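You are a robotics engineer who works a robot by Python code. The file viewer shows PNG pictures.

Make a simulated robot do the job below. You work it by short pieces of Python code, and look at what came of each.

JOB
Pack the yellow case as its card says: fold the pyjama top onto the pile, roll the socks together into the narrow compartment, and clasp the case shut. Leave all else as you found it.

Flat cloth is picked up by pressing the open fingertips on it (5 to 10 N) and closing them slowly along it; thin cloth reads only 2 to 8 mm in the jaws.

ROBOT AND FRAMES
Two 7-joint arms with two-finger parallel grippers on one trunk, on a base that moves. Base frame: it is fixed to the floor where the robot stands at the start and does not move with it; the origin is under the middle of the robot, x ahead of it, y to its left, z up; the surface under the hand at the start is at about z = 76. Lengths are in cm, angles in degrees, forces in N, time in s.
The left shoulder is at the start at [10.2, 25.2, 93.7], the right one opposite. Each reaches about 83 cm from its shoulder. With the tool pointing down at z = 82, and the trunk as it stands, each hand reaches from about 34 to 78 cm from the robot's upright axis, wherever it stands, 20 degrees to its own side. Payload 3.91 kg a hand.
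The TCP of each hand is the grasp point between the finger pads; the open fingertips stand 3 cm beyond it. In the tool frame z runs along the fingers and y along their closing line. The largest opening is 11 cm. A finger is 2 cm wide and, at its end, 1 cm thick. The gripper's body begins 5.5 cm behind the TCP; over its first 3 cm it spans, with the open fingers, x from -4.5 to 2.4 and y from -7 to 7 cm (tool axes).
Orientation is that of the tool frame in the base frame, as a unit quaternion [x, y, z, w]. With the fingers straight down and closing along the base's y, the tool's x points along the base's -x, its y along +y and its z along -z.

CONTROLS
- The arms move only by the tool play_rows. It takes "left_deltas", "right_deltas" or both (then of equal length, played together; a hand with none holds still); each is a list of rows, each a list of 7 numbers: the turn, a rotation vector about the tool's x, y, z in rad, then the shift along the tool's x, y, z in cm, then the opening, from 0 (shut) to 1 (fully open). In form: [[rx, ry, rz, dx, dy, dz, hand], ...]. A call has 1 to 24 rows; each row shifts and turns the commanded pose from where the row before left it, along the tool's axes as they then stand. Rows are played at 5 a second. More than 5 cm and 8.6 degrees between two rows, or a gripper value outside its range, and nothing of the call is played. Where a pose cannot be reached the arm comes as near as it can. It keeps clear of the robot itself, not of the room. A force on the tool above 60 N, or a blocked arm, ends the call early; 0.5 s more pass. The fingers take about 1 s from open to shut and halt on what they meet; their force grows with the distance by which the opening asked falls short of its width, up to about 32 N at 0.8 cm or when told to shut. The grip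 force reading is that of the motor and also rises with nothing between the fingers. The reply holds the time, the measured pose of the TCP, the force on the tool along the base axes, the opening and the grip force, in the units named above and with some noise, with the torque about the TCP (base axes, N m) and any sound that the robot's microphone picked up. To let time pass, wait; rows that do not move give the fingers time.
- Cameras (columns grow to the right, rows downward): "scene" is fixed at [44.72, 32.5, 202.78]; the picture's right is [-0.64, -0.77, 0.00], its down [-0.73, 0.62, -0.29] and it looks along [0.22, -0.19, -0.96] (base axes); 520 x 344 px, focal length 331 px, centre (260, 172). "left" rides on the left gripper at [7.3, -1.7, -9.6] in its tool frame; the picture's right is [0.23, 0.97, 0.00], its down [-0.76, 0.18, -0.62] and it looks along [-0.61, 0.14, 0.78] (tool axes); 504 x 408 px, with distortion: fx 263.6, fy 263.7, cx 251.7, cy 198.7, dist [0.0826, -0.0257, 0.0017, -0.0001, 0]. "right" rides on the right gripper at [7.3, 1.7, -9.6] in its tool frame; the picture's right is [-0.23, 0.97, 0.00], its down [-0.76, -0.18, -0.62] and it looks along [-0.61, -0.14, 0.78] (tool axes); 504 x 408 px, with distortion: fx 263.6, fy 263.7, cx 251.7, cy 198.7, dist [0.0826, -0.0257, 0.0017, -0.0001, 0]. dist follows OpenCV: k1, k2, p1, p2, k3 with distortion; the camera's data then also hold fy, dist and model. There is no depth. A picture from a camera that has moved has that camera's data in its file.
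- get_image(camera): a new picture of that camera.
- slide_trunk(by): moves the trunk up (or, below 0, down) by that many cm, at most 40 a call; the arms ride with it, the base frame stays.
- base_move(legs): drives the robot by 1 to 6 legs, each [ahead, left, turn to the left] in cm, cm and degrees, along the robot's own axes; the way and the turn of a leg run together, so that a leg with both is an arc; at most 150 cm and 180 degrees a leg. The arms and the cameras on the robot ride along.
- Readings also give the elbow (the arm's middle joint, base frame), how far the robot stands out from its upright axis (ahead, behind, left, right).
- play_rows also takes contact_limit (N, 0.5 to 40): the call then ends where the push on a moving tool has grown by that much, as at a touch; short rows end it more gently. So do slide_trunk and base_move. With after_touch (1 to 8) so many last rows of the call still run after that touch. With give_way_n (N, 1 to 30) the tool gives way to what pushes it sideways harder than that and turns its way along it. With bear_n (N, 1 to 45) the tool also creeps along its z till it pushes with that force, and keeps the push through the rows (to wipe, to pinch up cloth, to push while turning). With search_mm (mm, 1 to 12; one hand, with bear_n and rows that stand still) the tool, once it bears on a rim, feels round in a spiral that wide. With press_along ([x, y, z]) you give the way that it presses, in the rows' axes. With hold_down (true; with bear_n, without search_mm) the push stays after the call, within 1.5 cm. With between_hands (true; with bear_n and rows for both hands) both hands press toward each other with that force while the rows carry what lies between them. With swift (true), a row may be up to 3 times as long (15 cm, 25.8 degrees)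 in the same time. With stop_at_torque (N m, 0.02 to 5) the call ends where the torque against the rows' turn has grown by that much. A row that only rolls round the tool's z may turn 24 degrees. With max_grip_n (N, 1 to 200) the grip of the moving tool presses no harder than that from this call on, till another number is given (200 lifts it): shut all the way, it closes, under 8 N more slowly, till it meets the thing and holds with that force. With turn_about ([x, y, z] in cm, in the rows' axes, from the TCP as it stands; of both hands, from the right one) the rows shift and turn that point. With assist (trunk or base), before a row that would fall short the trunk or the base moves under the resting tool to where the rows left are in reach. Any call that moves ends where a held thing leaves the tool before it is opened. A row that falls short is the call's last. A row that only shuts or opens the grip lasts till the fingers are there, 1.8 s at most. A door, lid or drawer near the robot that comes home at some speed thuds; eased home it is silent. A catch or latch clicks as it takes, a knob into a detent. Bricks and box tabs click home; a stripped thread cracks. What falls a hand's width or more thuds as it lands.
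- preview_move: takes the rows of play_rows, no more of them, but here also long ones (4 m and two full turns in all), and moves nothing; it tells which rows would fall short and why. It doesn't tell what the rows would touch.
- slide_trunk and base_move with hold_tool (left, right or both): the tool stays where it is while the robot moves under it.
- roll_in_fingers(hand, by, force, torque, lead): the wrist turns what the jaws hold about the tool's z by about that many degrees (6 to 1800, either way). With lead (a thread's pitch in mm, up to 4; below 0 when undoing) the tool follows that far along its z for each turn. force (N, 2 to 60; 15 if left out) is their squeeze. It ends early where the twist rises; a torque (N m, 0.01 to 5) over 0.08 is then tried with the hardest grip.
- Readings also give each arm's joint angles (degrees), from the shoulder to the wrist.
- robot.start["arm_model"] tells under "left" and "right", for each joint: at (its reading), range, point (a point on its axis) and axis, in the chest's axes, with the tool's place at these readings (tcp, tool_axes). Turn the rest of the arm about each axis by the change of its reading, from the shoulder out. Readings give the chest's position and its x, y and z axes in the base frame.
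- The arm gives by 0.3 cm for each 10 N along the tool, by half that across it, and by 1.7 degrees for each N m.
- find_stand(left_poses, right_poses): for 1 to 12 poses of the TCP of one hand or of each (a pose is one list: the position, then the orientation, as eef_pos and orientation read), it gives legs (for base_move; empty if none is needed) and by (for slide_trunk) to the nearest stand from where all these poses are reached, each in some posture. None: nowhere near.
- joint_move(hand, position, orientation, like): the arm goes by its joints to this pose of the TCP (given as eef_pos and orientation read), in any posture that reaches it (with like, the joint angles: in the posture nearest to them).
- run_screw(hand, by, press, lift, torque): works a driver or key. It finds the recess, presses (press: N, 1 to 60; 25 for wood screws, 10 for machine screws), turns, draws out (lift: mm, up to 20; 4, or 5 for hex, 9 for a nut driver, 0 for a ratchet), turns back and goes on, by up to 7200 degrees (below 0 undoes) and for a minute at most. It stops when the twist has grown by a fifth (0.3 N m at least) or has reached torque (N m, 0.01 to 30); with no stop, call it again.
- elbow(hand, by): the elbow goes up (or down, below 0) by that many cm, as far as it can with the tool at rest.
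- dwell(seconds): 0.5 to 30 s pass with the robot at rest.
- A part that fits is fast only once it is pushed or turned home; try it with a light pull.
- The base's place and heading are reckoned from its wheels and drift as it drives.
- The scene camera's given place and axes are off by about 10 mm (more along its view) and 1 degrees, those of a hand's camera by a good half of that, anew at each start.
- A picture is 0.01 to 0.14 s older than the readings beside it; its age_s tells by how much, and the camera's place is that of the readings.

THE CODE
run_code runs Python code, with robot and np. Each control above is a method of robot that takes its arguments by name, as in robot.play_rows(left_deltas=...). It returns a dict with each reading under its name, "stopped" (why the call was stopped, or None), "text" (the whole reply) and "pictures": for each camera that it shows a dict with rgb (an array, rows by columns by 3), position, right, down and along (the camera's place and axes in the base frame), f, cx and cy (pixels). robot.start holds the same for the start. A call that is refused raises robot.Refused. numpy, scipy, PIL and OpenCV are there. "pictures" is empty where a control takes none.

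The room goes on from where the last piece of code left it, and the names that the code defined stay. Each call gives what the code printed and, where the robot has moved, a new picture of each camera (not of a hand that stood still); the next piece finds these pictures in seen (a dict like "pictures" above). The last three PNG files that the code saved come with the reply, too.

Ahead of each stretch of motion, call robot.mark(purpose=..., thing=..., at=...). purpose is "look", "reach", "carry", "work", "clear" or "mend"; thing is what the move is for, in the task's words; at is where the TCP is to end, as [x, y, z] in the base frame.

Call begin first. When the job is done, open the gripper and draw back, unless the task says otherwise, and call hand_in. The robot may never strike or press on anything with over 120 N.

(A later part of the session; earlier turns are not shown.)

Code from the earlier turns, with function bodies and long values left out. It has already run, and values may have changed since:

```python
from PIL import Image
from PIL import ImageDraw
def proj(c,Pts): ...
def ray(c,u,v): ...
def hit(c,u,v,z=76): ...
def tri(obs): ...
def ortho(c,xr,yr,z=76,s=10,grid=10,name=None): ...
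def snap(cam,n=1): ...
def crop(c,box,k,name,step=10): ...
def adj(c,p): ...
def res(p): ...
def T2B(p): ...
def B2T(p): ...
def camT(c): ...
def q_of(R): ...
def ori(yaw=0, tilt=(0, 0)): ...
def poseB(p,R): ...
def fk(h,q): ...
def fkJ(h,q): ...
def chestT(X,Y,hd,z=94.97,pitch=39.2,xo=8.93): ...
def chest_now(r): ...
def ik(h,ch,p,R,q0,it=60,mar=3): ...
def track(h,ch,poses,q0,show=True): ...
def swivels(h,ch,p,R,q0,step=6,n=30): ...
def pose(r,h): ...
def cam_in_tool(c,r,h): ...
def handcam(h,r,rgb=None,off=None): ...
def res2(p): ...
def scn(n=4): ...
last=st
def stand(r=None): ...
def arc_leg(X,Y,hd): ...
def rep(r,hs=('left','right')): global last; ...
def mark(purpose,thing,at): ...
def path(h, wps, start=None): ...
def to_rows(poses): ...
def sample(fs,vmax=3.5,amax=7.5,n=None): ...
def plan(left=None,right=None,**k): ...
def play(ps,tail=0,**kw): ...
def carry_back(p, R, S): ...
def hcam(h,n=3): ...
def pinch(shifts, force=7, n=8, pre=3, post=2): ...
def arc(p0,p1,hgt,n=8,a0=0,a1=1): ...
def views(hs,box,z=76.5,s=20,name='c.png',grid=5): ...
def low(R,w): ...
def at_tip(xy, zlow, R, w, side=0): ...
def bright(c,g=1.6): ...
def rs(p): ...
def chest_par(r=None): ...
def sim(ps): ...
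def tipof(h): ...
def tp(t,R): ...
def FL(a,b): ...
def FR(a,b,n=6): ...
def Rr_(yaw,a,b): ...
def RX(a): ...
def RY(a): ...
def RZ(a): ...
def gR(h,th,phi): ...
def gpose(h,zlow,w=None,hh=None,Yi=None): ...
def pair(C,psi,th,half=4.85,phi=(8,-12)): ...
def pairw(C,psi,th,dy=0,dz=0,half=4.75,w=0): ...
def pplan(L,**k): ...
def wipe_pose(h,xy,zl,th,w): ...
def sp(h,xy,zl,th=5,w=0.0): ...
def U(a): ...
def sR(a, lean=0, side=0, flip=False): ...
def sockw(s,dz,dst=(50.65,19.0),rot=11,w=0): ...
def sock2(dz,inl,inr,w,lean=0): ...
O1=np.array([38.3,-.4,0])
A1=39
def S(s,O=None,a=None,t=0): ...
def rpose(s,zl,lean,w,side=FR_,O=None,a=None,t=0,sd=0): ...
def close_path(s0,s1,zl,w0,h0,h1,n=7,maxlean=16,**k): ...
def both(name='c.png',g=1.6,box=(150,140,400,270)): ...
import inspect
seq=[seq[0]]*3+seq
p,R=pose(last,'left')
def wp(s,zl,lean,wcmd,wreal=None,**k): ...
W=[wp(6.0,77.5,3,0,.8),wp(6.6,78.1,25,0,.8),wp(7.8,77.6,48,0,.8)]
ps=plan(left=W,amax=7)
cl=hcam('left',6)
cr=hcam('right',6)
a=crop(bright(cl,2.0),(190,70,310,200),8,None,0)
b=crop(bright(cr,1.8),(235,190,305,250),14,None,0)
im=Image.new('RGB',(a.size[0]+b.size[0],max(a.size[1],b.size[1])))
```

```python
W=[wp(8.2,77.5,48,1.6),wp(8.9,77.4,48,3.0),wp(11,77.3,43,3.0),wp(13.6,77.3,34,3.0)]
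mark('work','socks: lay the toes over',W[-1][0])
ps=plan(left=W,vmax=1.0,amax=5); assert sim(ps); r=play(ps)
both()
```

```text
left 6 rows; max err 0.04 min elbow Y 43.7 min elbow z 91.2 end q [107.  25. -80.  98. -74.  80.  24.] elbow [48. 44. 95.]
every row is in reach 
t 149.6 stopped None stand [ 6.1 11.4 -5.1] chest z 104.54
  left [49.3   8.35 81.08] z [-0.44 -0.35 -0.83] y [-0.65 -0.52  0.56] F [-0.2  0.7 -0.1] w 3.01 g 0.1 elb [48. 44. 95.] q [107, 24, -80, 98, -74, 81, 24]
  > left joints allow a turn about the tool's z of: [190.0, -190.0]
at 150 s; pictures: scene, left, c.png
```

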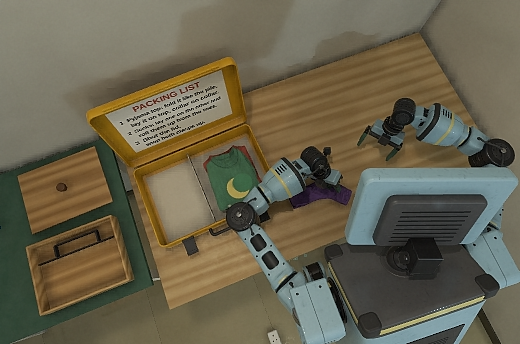

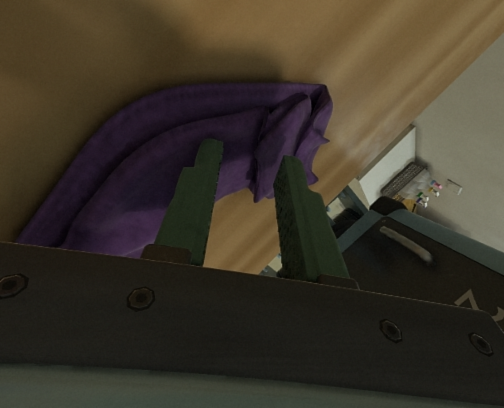

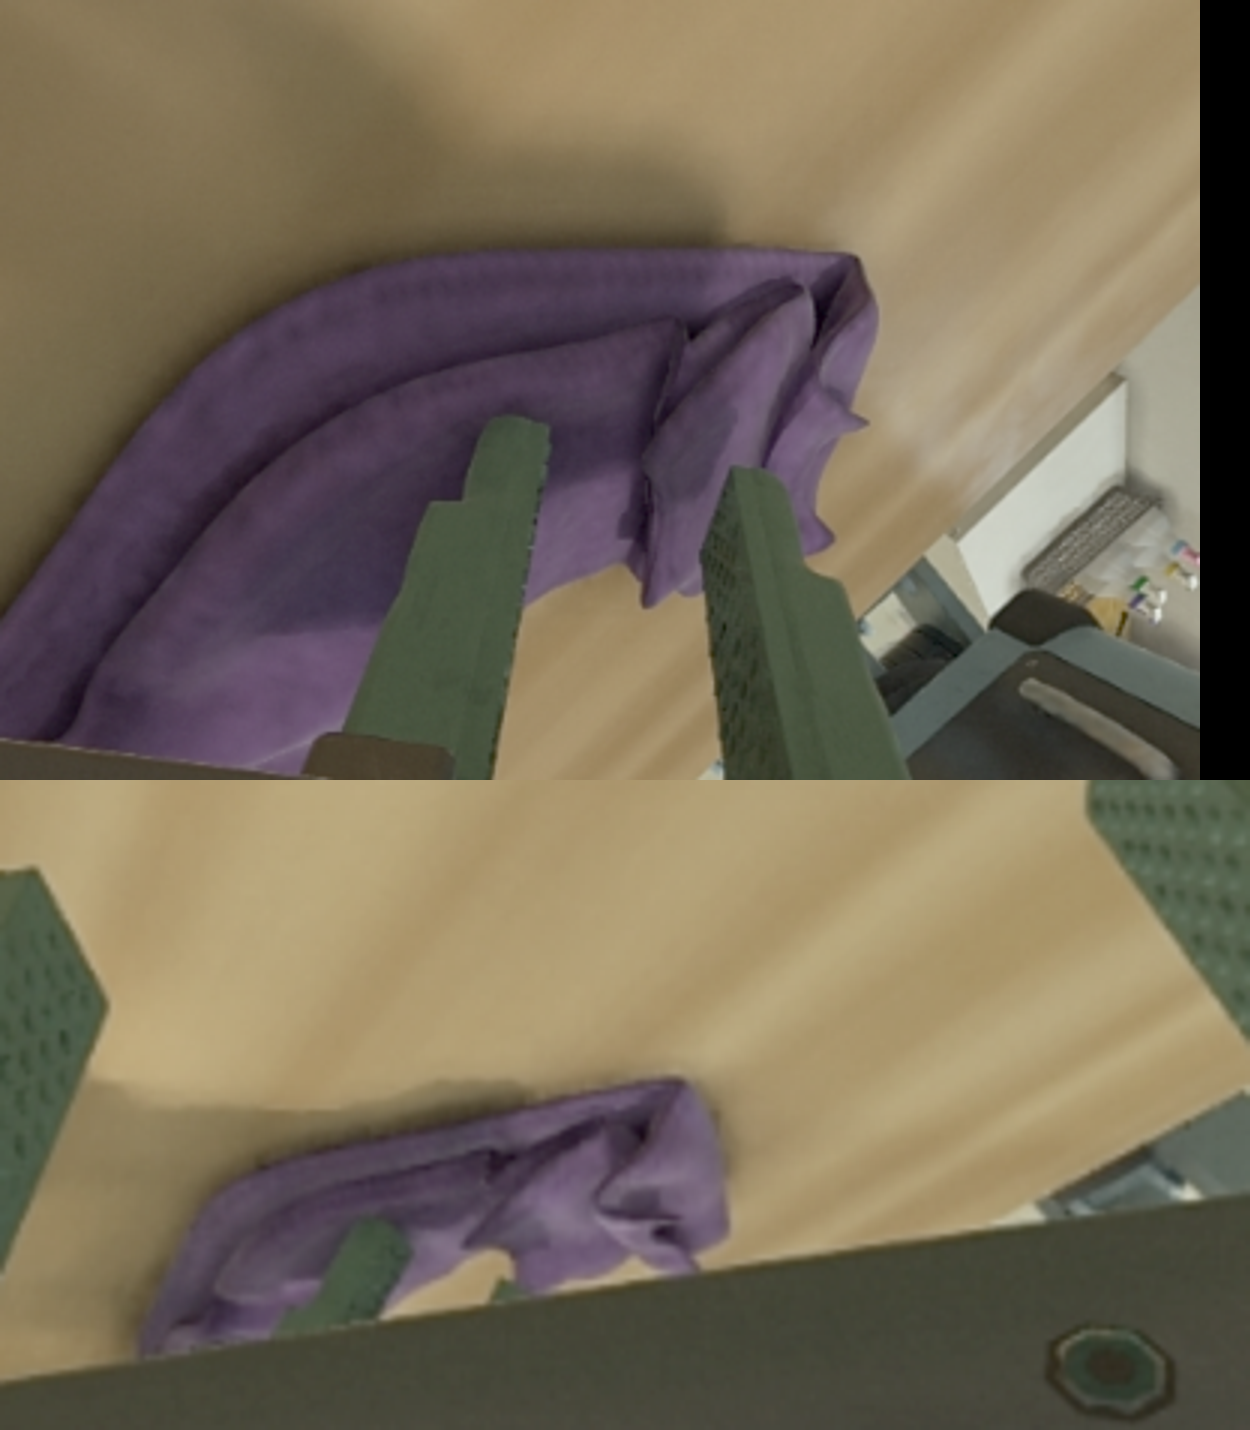

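```python
cl=hcam('left',6); cr=hcam('right',6)
a=crop(bright(cl,2.0),(230,70,350,215),7,None,10); b=crop(bright(cr,1.8),(220,190,305,255),12,None,10)
im=Image.new('RGB',(a.size[0]+b.size[0],max(a.size[1],b.size[1])));im.paste(a,(0,0));im.paste(b,(a.size[0],0));im.save('c.png')
views(['scene'],((30,62),(-10,34)),76.6,24,'b.png')
```

```text
at 150 s; pictures: c.png, b.png
```

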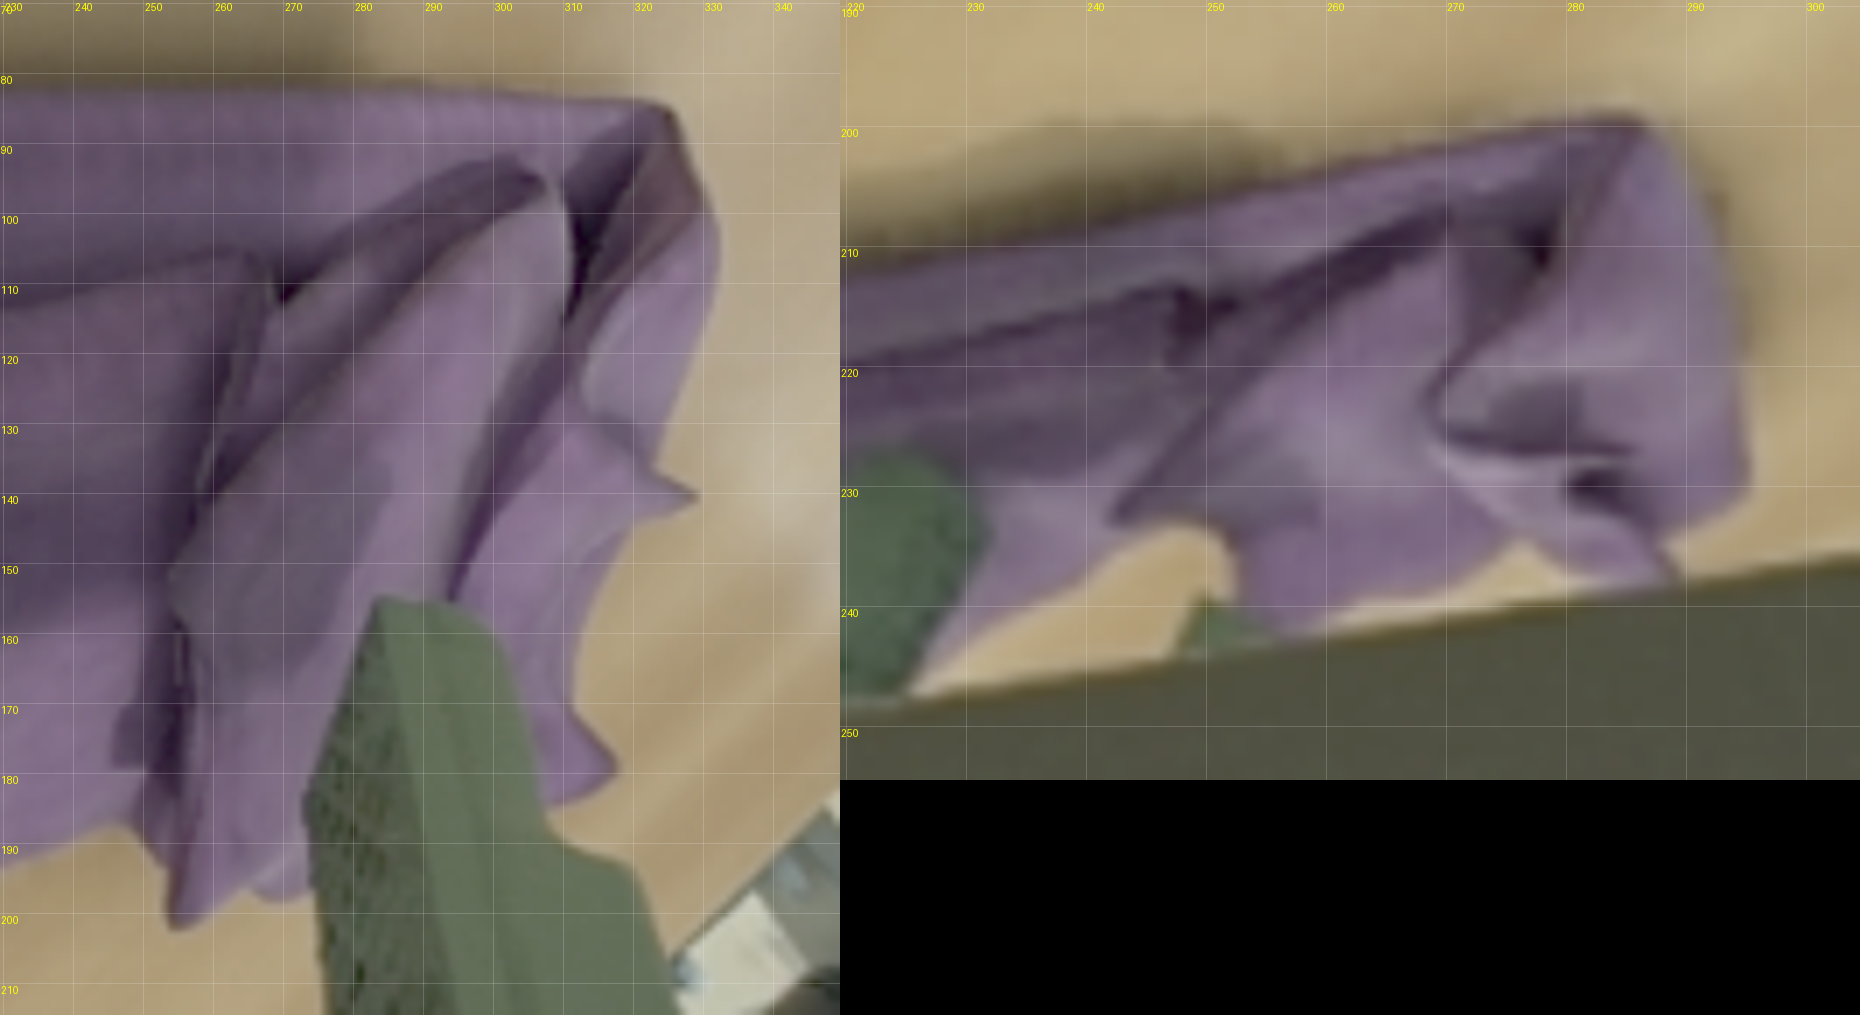

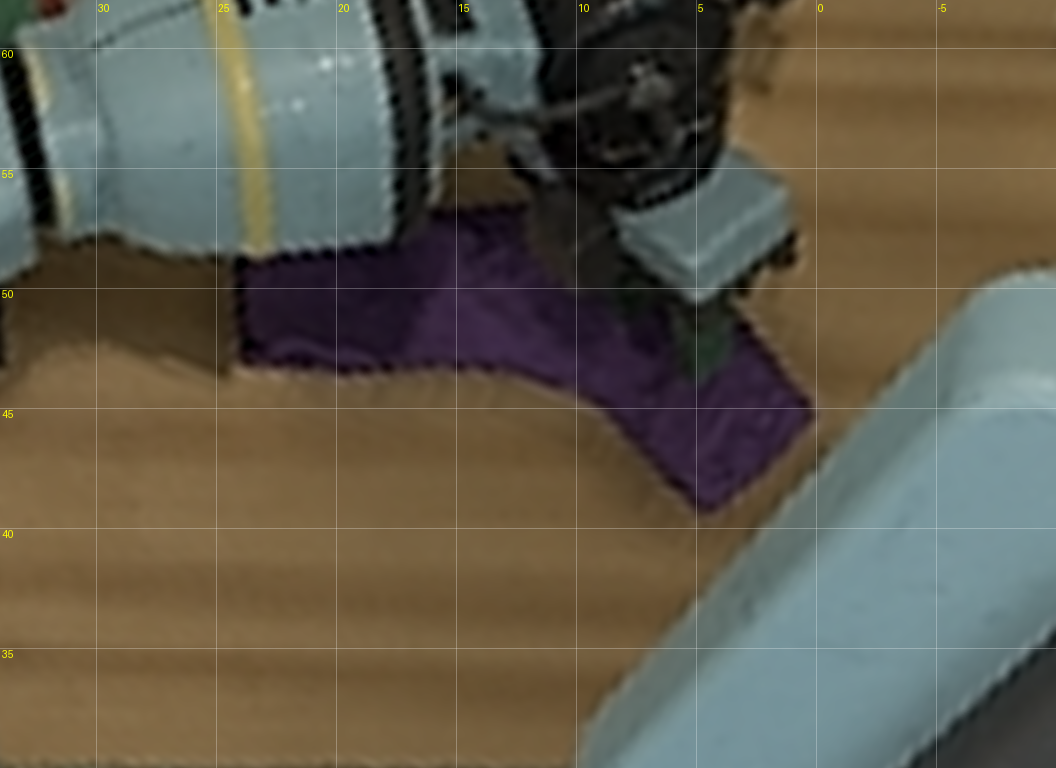

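```python
def st(p,O=None,a=None):
    O=O1 if O is None else O; a=A1 if a is None else a
    d=np.asarray(p)[:2]-np.asarray(O)[:2]; return np.array([d@U(a)[:2],d@U(a-90)[:2],p[2]-76.2]).round(2)
for n_,l_,r_ in [('lower fold corner',(324,85),(286,200)),('upper horn near',(253,151),(242,233)),('upper horn far',(254,202),(253,243)),('lower horn near',(329,140),(286,227)),('lower horn far',(318,179),(290,238)),('lower kink near',(313,124),(268,223)),('upper fold',(306,95),(271,209)),('upper ridge',(266,106),(247,214))]:
    p,e=tri([(cl,*l_),(cr,*r_)]); print(n_,p.round(1),st(p),np.round(e,2))
```

```text
lower fold corner [44.6  0.6 76.1] [ 5.49  3.21 -0.13] [0.23 0.23]
upper horn near [47.7  6.7 78.1] [11.77  0.38  1.93] [0.19 0.19]
upper horn far [44.9  9.  78.5] [11.05 -3.09  2.28] [0.08 0.08]
lower horn near [43.5  2.9 78.5] [6.07 0.71 2.26] [0.17 0.17]
lower horn far [41.6  5.  78.9] [ 5.92 -2.12  2.67] [0.17 0.17]
lower kink near [45.7  3.2 78.2] [8.03 1.86 1.98] [0.05 0.05]
upper fold [45.9  2.1 76.7] [7.46 2.79 0.47] [0.25 0.25]
upper ridge [47.9  4.4 76.6] [10.48  2.26  0.44] [0.1 0.1]
at 150 s; pictures: none, as the robot has not moved
```

```python
import time, os
print(os.cpu_count())
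try:
    import numba; print('numba',numba.__version__)
except Exception as e: print('no numba')
t0=time.time(); a=np.random.rand(24,36,34).astype(np.float32)
for i in range(1000): b=a*a+a
print(time.time()-t0)
```

```text
2
no numba
0.006665468215942383
at 150 s; pictures: none, as the robot has not moved
```

```python
class Chain:
    # two stacked strips, side view; B variants at once. forward = +s, h = height over the table
    def __init__(s,X,c,k,mcc,mt,mp=1.3,r=.13):
        s.x=np.array(X,float); s.B,n,_=s.x.shape; s.n=n; s.N=n//2; s.c=np.array(c,float); s.k=np.array(k,float); s.mcc=np.array(mcc,float); s.mt=np.array(mt,float); s.mp=mp; s.r=r
        s.v=np.zeros_like(s.x); N=s.N
        sg=[(i,i+1) for i in range(N-1)]+[(N+i,N+i+1) for i in range(N-1)]; s.ns=len(sg)
        for f in range(2): sg+=[(n+6*f+i,n+6*f+i+1) for i in range(5)]
        s.sg=np.array(sg); s.M=n+12; I=np.arange(s.M)[:,None]; a,b=s.sg[:,0][None],s.sg[:,1][None]
        s.ok=(I!=a)&(I!=b)&~((I>=n)&(a>=n))
        s.ht=np.zeros((s.B,s.M,len(sg))); s.hg=np.zeros((s.B,n)); s.extra=np.zeros(s.B); s.hand=np.array([30,10,0,5.]); s.Fp=np.zeros(s.B)
    def fingers(s,hand):
        # hand: s,h of the mid point between the finger tips, lean, opening
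        a=np.radians(hand[2]); up=np.array([np.sin(a),np.cos(a)]); fw=np.array([np.cos(a),-np.sin(a)]); w=np.maximum(hand[3],s.extra)
        o=np.array([[.1,8],[.1,.1],[.75,.1],[.85,1.9],[1.3,2],[1.7,8]]); P=[]
        for sgn in(1,-1): P.append(hand[:2]+(sgn*(w[:,None]/2+o[None,:,0]))[...,None]*fw+o[None,:,1,None]*up)
        return np.concatenate(P,1)
    def run(s,hand1,T,dt=2e-4):
        h0=s.hand.copy(); hand1=np.array(hand1,float); ns=int(T/dt); n,N,B,M=s.n,s.N,s.B,s.M; K=1500.**2; Dn=700.; g=981
        fp=s.fingers(h0)
        for it in range(ns):
            hd=h0+(hand1-h0)*(it+1)/ns; w=np.maximum(hd[3],s.extra)
            s.extra=np.where(s.Fp>120*g,w+4*dt,np.maximum(np.minimum(s.extra,w)-8*dt*(s.Fp<80*g),0)); s.extra=np.where(s.Fp>80*g,np.maximum(s.extra,np.minimum(w,s.wprev) if it else w),s.extra); s.wprev=np.maximum(hd[3],s.extra)
            f2=s.fingers(hd); fv=np.clip((f2-fp)/dt,-40,40); fp=f2
            X=np.concatenate([s.x,fp],1); V=np.concatenate([s.v,fv],1)
            if it%25==0:
                A=X[:,s.sg[:,0]][:,None]; E=X[:,s.sg[:,1]][:,None]-A; D=X[:,:,None]-A
                t=np.clip((D*E).sum(-1)/(E*E).sum(-1),0,1); near=(((D-t[...,None]*E)**2).sum(-1)<.55**2)&s.ok
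                s.ht*=near; bi,ni,si=np.nonzero(near); i0=bi*M+ni; ia=bi*M+s.sg[si,0]; ib=bi*M+s.sg[si,1]
                fin=(ni>=n)|(si>=s.ns); pad=(si==s.ns)|(si==s.ns+5)|(ni==n+1)|(ni==n+7)
                mu=np.where(fin,np.where(pad|(si==s.ns+1)|(si==s.ns+6),s.mp,.8),s.mcc[bi]); rr=np.where(fin,s.r+.1,2*s.r); hi=(bi*M+ni)*len(s.sg)+si
                pf=(si==s.ns)|(ni==n+1); pr=(si==s.ns+5)|(ni==n+7)
            Z=(X[...,0]+1j*X[...,1]); W=(V[...,0]+1j*V[...,1]); z=Z.ravel(); u=W.ravel()
            e=z[ib]-z[ia]; d=z[i0]-z[ia]; t=np.clip((d*e.conj()).real/abs(e)**2,0,1); d=d-t*e; L=abs(d)+1e-9; nn=d/L; pen=rr-L
            vr=(u[i0]-(1-t)*u[ia]-t*u[ib])*nn.conj(); fn=np.where(pen>0,np.maximum(K*pen-Dn*vr.real*np.minimum(1,pen*2000),0),0)
            H=s.ht.ravel(); h=H[hi]+vr.imag*dt; lim=mu*fn; h=np.clip(h,-lim/(K*.4),lim/(K*.4)); H[hi]=h; ft=np.clip(-K*.4*h-300*vr.imag,-lim,lim)
            f=(fn+1j*ft)*nn; idx=np.r_[i0,ia,ib]; ff=np.r_[f,-(1-t)*f,-t*f]
            F=(np.bincount(idx,ff.real,B*M)+1j*np.bincount(idx,ff.imag,B*M)).reshape(B,M)[:,:n]
            fw=np.exp(-1j*np.radians(hd[2])); q=abs((nn*np.conj(fw)).real)*fn
            s.Fp=np.minimum(np.bincount(bi,q*pf,B),np.bincount(bi,q*pr,B))
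            Zc=Z[:,:n].reshape(B,2,N); Wc=W[:,:n].reshape(B,2,N); G=np.zeros((B,2,N),complex)
            e=np.diff(Zc,axis=2); L=abs(e); nn=e/L; fs=(2000.**2*(L-s.c[:,None,None])+500*(np.diff(Wc,axis=2)*nn.conj()).real)*nn; G[...,:-1]+=fs; G[...,1:]-=fs
            kb=(s.k*g/s.c**3)[:,None,None]; b=kb*(np.diff(Zc,2,axis=2)+.01*np.diff(Wc,2,axis=2)); G[...,:-2]-=b; G[...,1:-1]+=2*b; G[...,2:]-=b
            F=F+G.reshape(B,n)-1j*g-8*W[:,:n]
            pen=s.r-s.x[...,1]; fn=np.where(pen>0,np.maximum(K*pen-Dn*s.v[...,1]*np.minimum(1,pen*2000),0),0); lim=s.mt[:,None]*fn
            s.hg=np.clip(s.hg+s.v[...,0]*dt,-lim/(K*.4),lim/(K*.4)); F=F+np.clip(-K*.4*s.hg-300*s.v[...,0],-lim,lim)+1j*fn
            s.v+=np.stack([F.real,F.imag],-1)*dt; s.x+=s.v*dt
        s.hand=hand1
    def turn(s):
        e=np.diff(s.x.reshape(s.B,2,s.N,2),axis=2); z=e[...,0]+1j*e[...,1]; return np.degrees(np.angle(z[...,1:]/z[...,:-1]).sum(-1))
    def snap(s): return (s.x.copy(),s.fingers(s.hand),s.turn())
def HP(sp,hl,lean,w,side=1):
    # pad edge of the front (1) or rear (-1) finger (0: middle) over sp, lowest corner at hl
    a=np.radians(lean); return [sp-side*w/2*np.cos(a),hl+(w/2+.85)*abs(np.sin(a)),lean,w]
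def film(fr,name='c.png',x0=2,x1=24,sc=9,hh=8):
    B=len(fr[0][0]); W_=int((x1-x0)*sc); H_=int(hh*sc)+4; im=Image.new('RGB',(W_*B,H_*len(fr)),'white')
    for j,(x,fg,tn) in enumerate(fr):
        for b in range(B):
            t=Image.new('RGB',(W_*2,H_*2),'white'); d=ImageDraw.Draw(t); T=lambda P:[((p[0]-x0)*sc*2,H_*2-6-p[1]*sc*2) for p in P]; N=x.shape[1]//2
            d.line([(0,H_*2-5),(W_*2,H_*2-5)],fill='gray')
            for q in range(0,40,5): d.line(T([(q,0),(q,-.3)]),fill='black',width=3)
            for f in range(2): d.polygon(T(fg[b,6*f:6*f+6]),fill=(150,200,150))
            d.line(T(x[b,:N]),fill='red',width=4); d.line(T(x[b,N:]),fill='blue',width=4)
            t=t.resize((W_,H_),Image.LANCZOS); ImageDraw.Draw(t).text((W_-55,2),'%d %d'%tuple(tn[b]),fill='black'); im.paste(t,(b*W_,j*H_))
    im.save(name)
VC=[1.6,1.6,1.8,1.8,2.0,2.0,2.2,1.7]; VK=[2,4,3,6,3,6,4,3]; VM=[.4,.8,.8,.4,.5,.9,.6,1.]; VT=[.8,.8,.5,.5,.9,.9,.6,1.]
def flat():
    return [[(0.5+i*c,.13) for i in range(19)]+[(0.9+i*c,.39) for i in range(19)] for c in VC]
t0=time.time(); ch=Chain(flat(),VC,VK,VM,VT); ch.hand=np.array(HP(6,.5,-3.8,6.3)); fr=[]
for hp,T in [(HP(6,.02,-3.8,6.3),.15),(HP(6,.02,-7,3),.5),(HP(6,.1,-8,.5),.5),(HP(6,1.3,3,.5),.2),(HP(7.8,1.4,48,.5),.5),(HP(8.9,1.2,48,3),.3),(HP(13.6,1.1,34,3),.6)]:
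    ch.run(hp,T); fr.append(ch.snap())
film(fr,x0=-2,x1=16,sc=10); print(time.time()-t0)
```

```text
3.77362060546875
at 150 s; pictures: c.png
```

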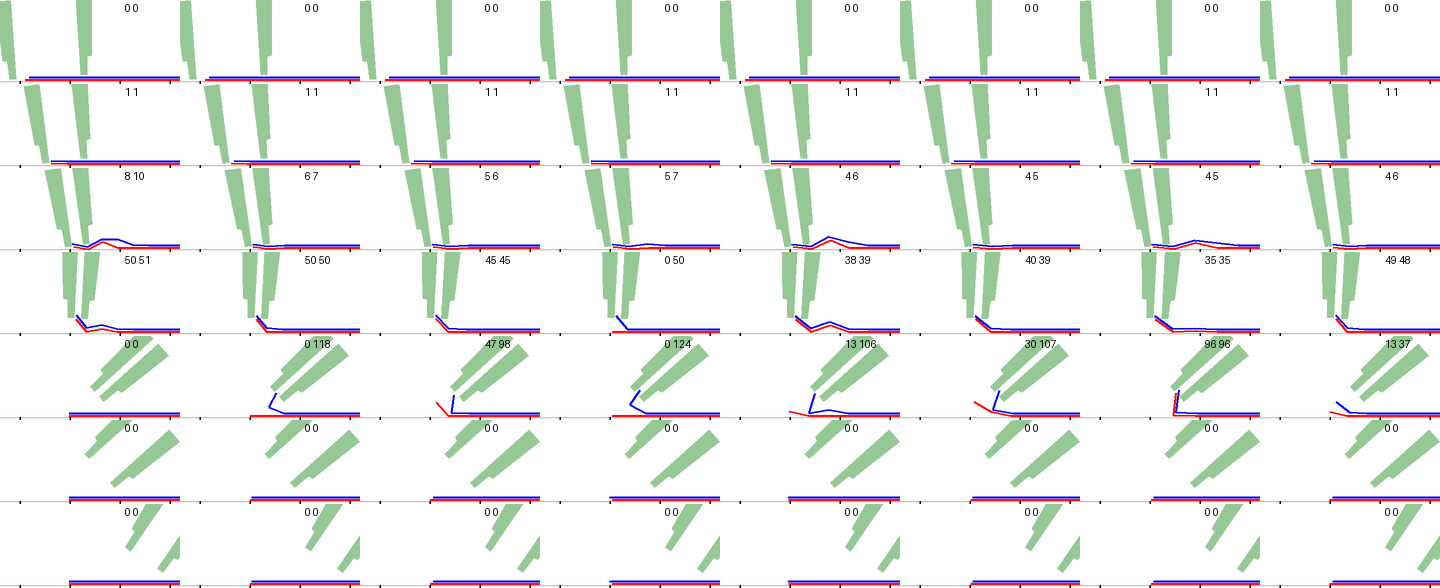

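```python
VC=[1.6,1.6,1.75,1.75,1.9,1.9,2.1,2.1]; VK=[.7,1.2,.8,1.3,.7,1.3,.8,1.3]; VM=[.4,.8,.8,.4,.5,.9,.6,1.]; VT=[.8,.8,.5,.5,.9,.9,.6,1.]
def poly(p0,dirs,c,N=19):
    # from the fold node p0: dirs = headings of the cells toward the toe; the rest is the base
    P=[np.array(p0,float)]
    for a in dirs: P.append(P[-1]+c*np.array([np.cos(np.radians(a)),np.sin(np.radians(a))]))
    P=P[::-1]; n=N-len(P); return P+[np.array(p0)+[c*(i+1),0] for i in range(n)]
def now():
    X=[]
    for c in VC:
        X.append(poly((5.5,.13),[40,35,168],c)+poly((7.2,.39),[28,20,15] if c<1.7 else [28,20],c))
    ch=Chain(X,VC,VK,VM,VT); ch.hand=np.array(HP(13.6,1.1,34,3)); return ch
def trial(ch,seq,**k):
    fr=[]
    for hp,T in seq: ch.run(hp,T); fr.append(ch.snap())
    film(fr,**k); return ch
ch=trial(now(),[(HP(13.6,1.1,34,3),.02),(HP(13.6,1.1,34,3),.4),(HP(13.6,1.1,34,3),.4)],x0=3,x1=17,sc=13)
```

```text
at 150 s; pictures: c.png
```

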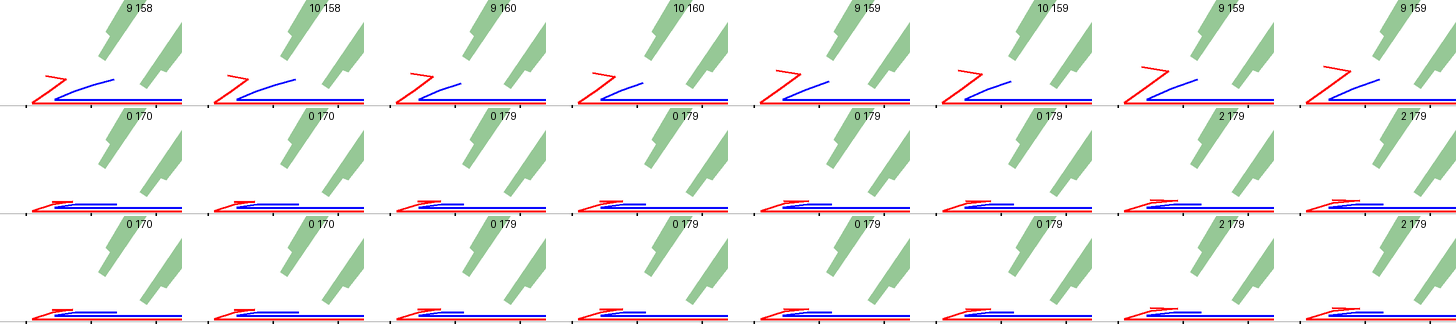

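```python
src=inspect.getsource(Chain.run)
old="kb=(s.k*g/s.c**3)[:,None,None]; b=kb*(np.diff(Zc,2,axis=2)+.01*np.diff(Wc,2,axis=2)); G[...,:-2]-=b; G[...,1:-1]+=2*b; G[...,2:]-=b"
new="th=np.angle(nn[...,1:]/nn[...,:-1]); om=(np.diff(Wc,axis=2)*nn.conj()).imag/L; dth=np.diff(om,axis=2); s.hf=np.clip(s.hf+dth*dt*12,-1,1); tq=(s.k*g/s.c)[:,None,None]*(th+.012*dth+s.hy[:,None,None]*s.hf); f1=1j*nn[...,:-1]*tq/L[...,:-1]; f2_=1j*nn[...,1:]*tq/L[...,1:]; G[...,:-2]-=f1; G[...,1:-1]+=f1+f2_; G[...,2:]-=f2_"
import textwrap
assert old in src
exec(textwrap.dedent(src.replace(old,new))); Chain.run=run; del run
# k = B/w in cm^3
VC=[1.6,1.6,1.75,1.75,1.9,1.9,2.1,2.1]; VK=[1.5,2.2,1.8,3,2,3.5,2.5,4]; HY=[0,.5,.3,.8,0,.6,.2,.5]
def mk(X):
    ch=Chain(X,VC,VK,VM,VT); ch.hy=np.array(HY); ch.hf=np.zeros((ch.B,2,ch.N-2)); return ch
def now():
    X=[poly((5.5,.13),[40,35,168],c)+poly((7.2,.39),[28,20,15] if c<1.7 else [28,20],c) for c in VC]
    ch=mk(X); ch.hand=np.array(HP(13.6,1.1,34,3)); return ch
ch=trial(now(),[(HP(13.6,1.1,34,3),.02),(HP(13.6,1.1,34,3),.4),(HP(13.6,1.1,34,3),.4)],x0=3,x1=17,sc=13)
```

```text
at 150 s; pictures: c.png
```

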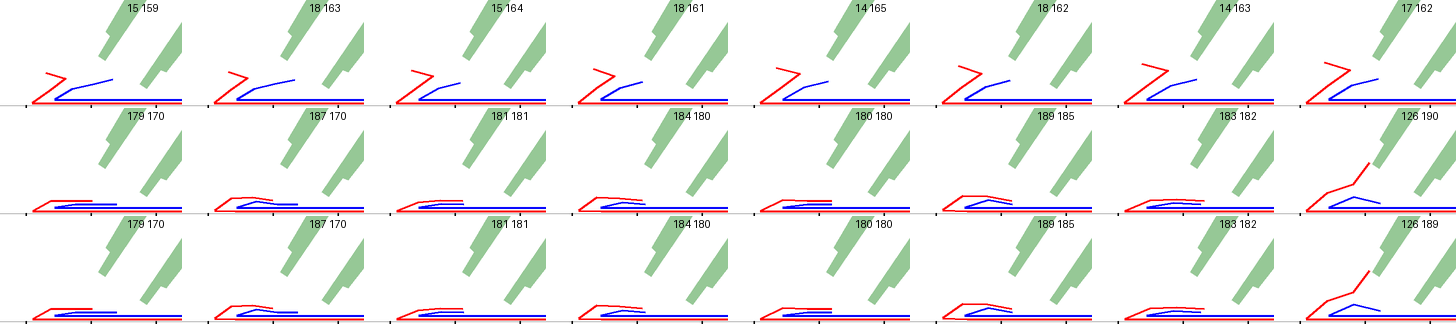

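```python
VB=np.array([1.5,3,2,5,2.5,6,3,8]); VK=VB/np.array(VC); HY=[0,1.5,.5,1.8,0,1.2,.3,.5]
def HT(sr,hr,sf,hf):
    # rear and front pad edges: position and height of each finger's lowest corner
    w=np.hypot(sf-sr,hf-hr); a=np.degrees(np.arctan2(hr-hf,sf-sr)); return [(sr+sf)/2,(hr+hf)/2+.85*abs(np.sin(np.radians(a))),a,w]
base=now(); base.run(base.hand,.5)
import copy
seq=[(HP(13.6,1.1,34,3),.02),(HP(12.6,2.2,15,8.2),.3),(HP(12.6,.05,-5,7.6),.3),(HT(5,.05,10,.6),.4),(HT(5,.1,8,.55),.3),(HT(5,.3,6.0,.5),.4),(HP(6.3,1.2,10,.9),.2),(HP(7.3,.7,48,.9),.5),(HP(8.3,.7,48,2.5),.3),(HP(13,.7,48,2.5),.5)]
ch=trial(copy.deepcopy(base),seq,x0=3,x1=17,sc=13,hh=7)
```

```text
at 150 s; pictures: c.png
```

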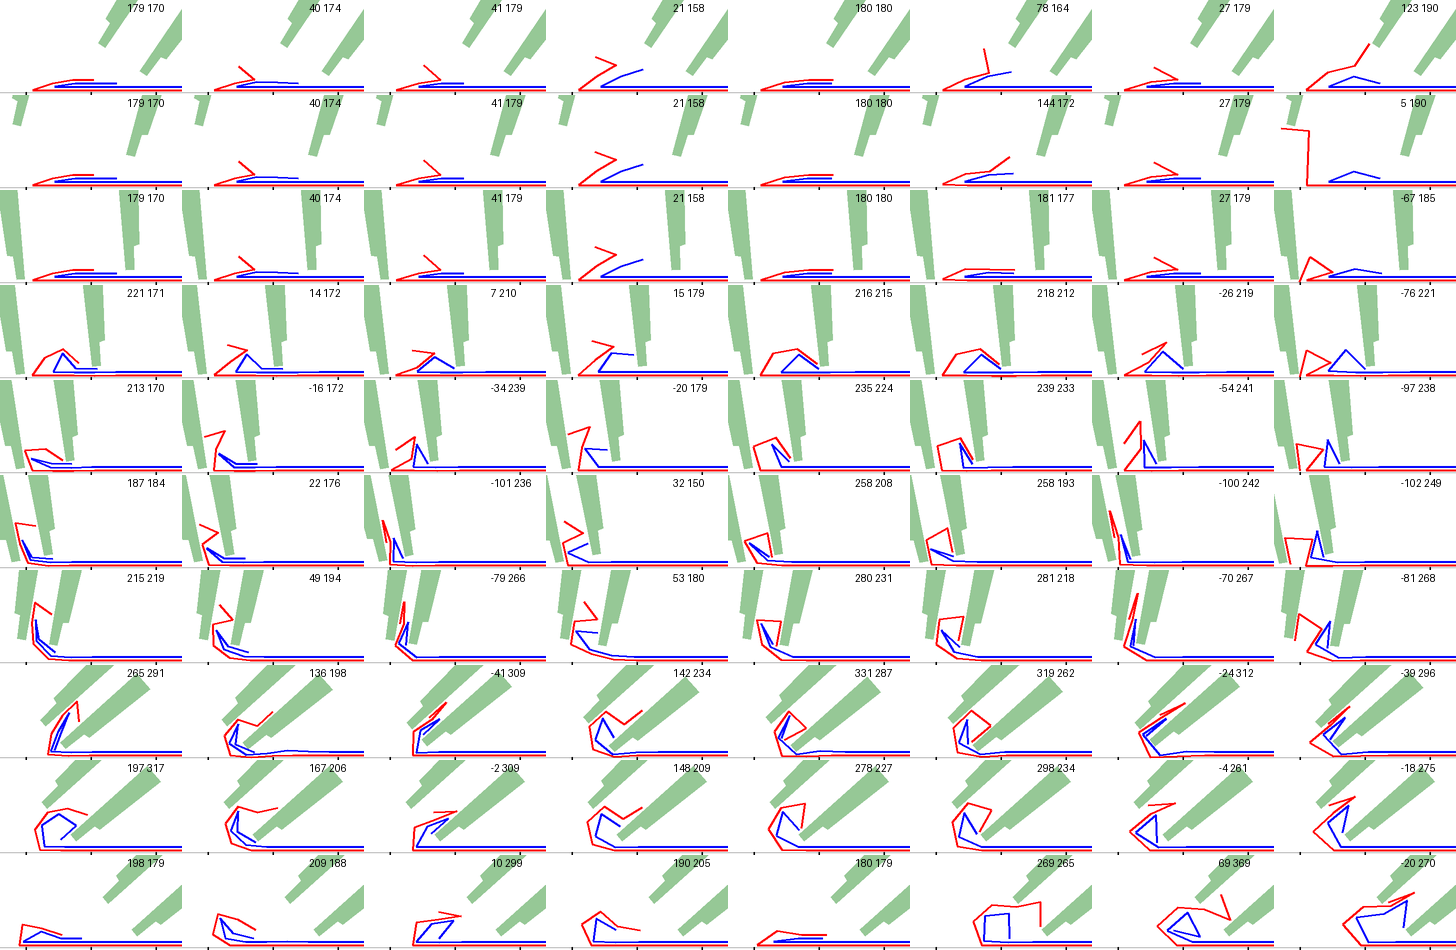

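```python
pre=[(HP(12.4,2.2,15,8.2),.3),(HT(4.9,.05,12.2,.48),.3)]
seq=pre+[(HT(6.5,.15,12.2,.48),.3),(HT(8,1.2,12.2,.48),.3),(HT(9.8,1.6,12.2,.48),.3),(HP(12.2,.48,35,1.2),.3),(HP(13.2,.7,48,1.2),.3),(HP(14,.7,48,2.5),.3),(HP(20,.7,48,2.0),.6)]
ch=trial(copy.deepcopy(base),seq,x0=4,x1=22,sc=10,hh=8,name='a.png')
pre=[(HP(10,2.6,5,5.4),.3),(HP(9.3,.05,-11,4.4),.3)]
seq=pre+[(HP(9.3,.1,-14,3),.3),(HP(9.3,.3,-16,1.0),.4),(HP(9.5,3,0,1.0),.3),(HP(12.5,2.6,30,1.0),.3),(HP(14,1.3,48,1.0),.3),(HP(14.6,1.2,48,3),.3),(HP(20,1.1,48,2.5),.6)]
ch=trial(copy.deepcopy(base),seq,x0=4,x1=22,sc=10,hh=8,name='b.png')
```

```text
at 150 s; pictures: a.png, b.png
```

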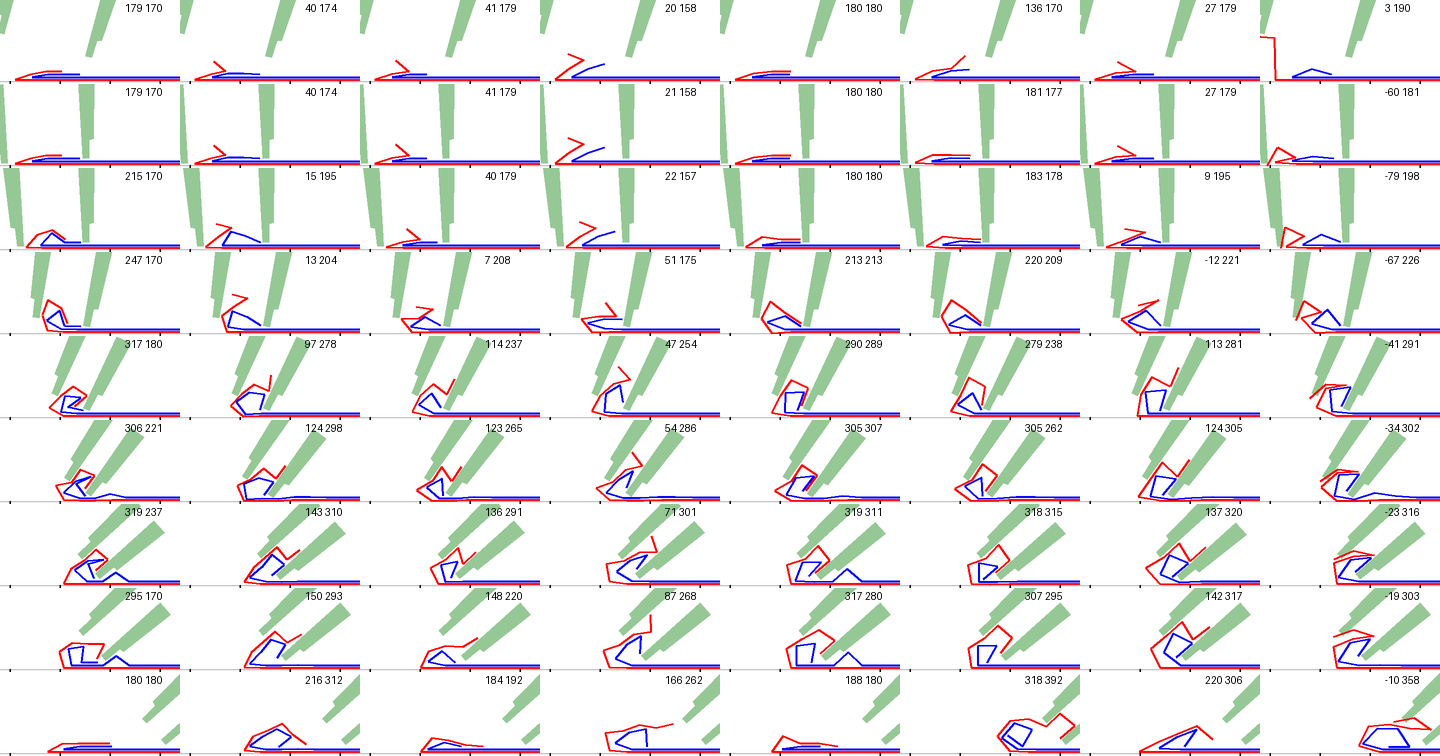

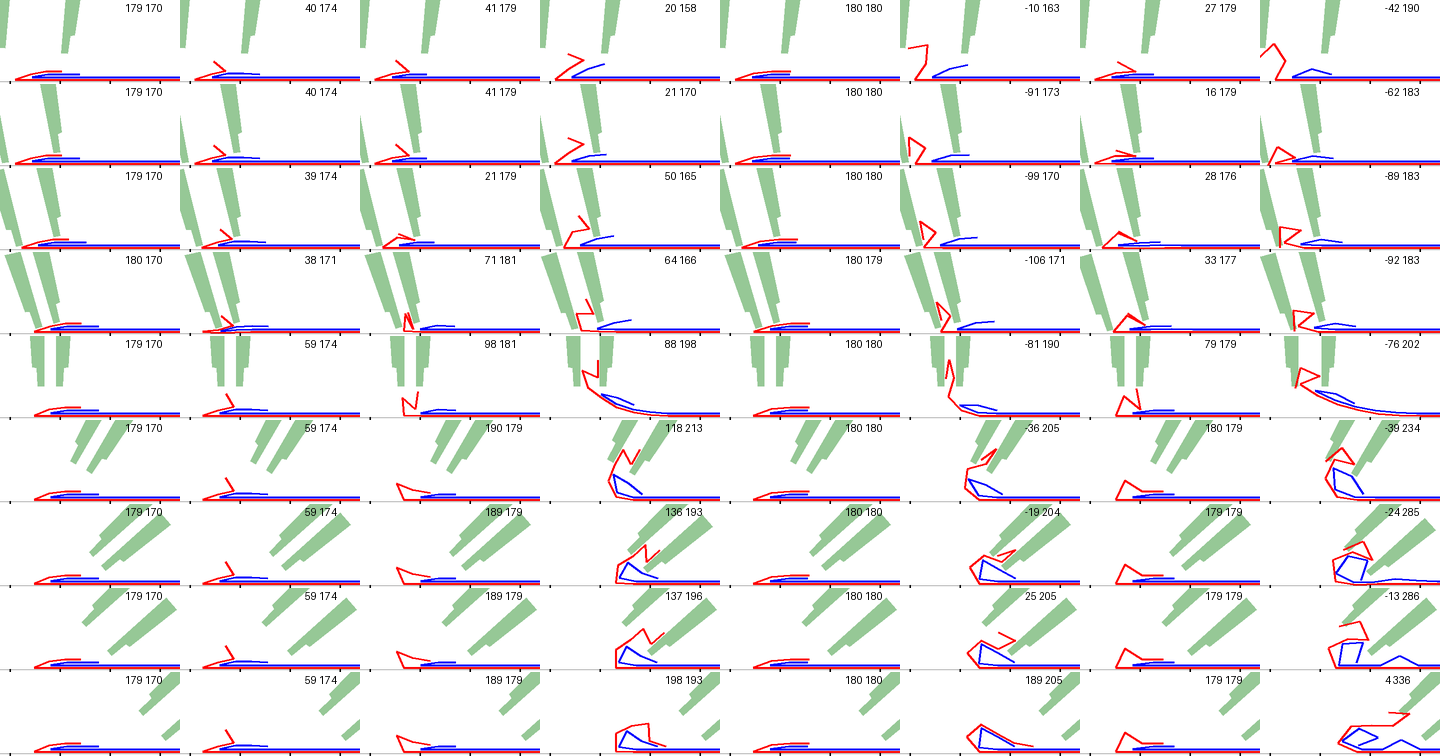

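```python
pre=[(HP(12.4,2.2,15,8.2),.3),(HT(4.9,.05,12.2,.48),.3),(HT(6.2,.1,12.2,.48),.3),(HT(8,1.2,12.2,.48),.3)]
b2=copy.deepcopy(base)
for hp,T in pre: b2.run(hp,T)
seq=[(HT(9.8,2.0,12.3,.48),.3),(HT(11.2,2.6,13.2,.65),.3),(HT(12.6,2.6,15.5,.8),.3),(HT(14,2.4,17.5,.9),.3),(HT(15.4,2.0,19.5,1),.3),(HT(16.5,1.7,21,1),.3),(HT(16.5,4.5,21,3),.3),(HT(16.5,4.5,21,3),.3)]
ch=trial(copy.deepcopy(b2),seq,x0=6,x1=22,sc=11,hh=7,name='a.png')
seq=[(HT(9.8,1.7,12.3,.48),.3),(HP(12.3,.6,25,1.4),.3),(HP(13.5,2.0,48,1.4),.3),(HP(15.2,1.0,48,1.4),.3),(HT(14.2,2.0,18.5,.8),.3),(HT(15.6,1.6,20,1),.3),(HT(15.6,4.5,21,3),.3),(HT(15.6,4.5,21,3),.3)]
ch=trial(copy.deepcopy(b2),seq,x0=6,x1=22,sc=11,hh=7,name='b.png')
```

```text
at 150 s; pictures: a.png, b.png
```

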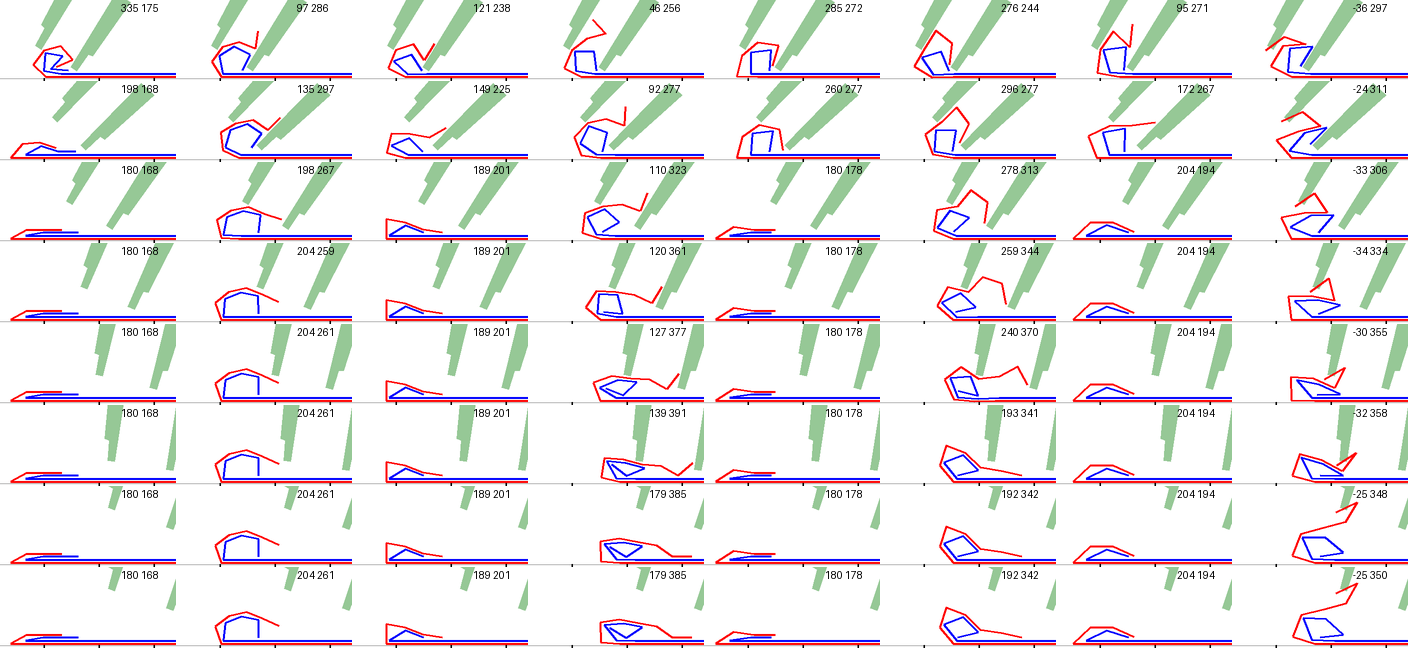

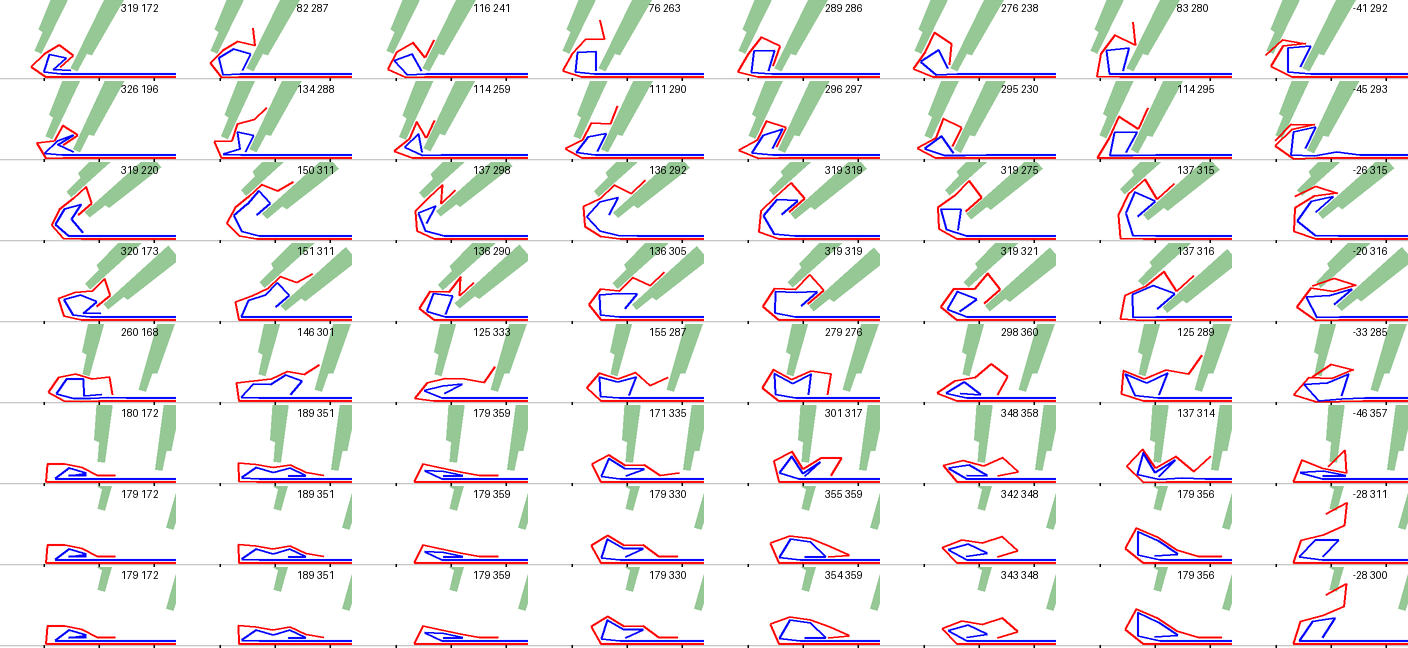

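```python
VB=np.array([3,4,5,5,6,6,8,8]); VK=VB/np.array(VC); HY=[2.2,2,2.4,1.8,2,2.4,1.9,1.7]
b3=now(); b3.hf[:,0,0]=1*0; b3.run(b3.hand,.3)
seq=[(HP(13.6,1.1,34,3),.02),(HP(5.0,3.6,5,7.5,-1),.3),(HP(5.2,1.7,-5,7.5,-1),.2),(HP(6.4,1.9,-5,7.5,-1),.2),(HP(7.0,2.8,-5,7.5,-1),.2),(HP(8.6,3.0,-3,7.5,-1),.2),(HP(10.4,2.2,0,7.5,-1),.3),(HP(11.2,1.5,0,7.5,-1),.2),(HP(10,3.5,0,7.5,-1),.3)]
ch=trial(copy.deepcopy(b3),seq,x0=3,x1=17,sc=13,hh=6,name='a.png')
```

```text
at 150 s; pictures: a.png
```

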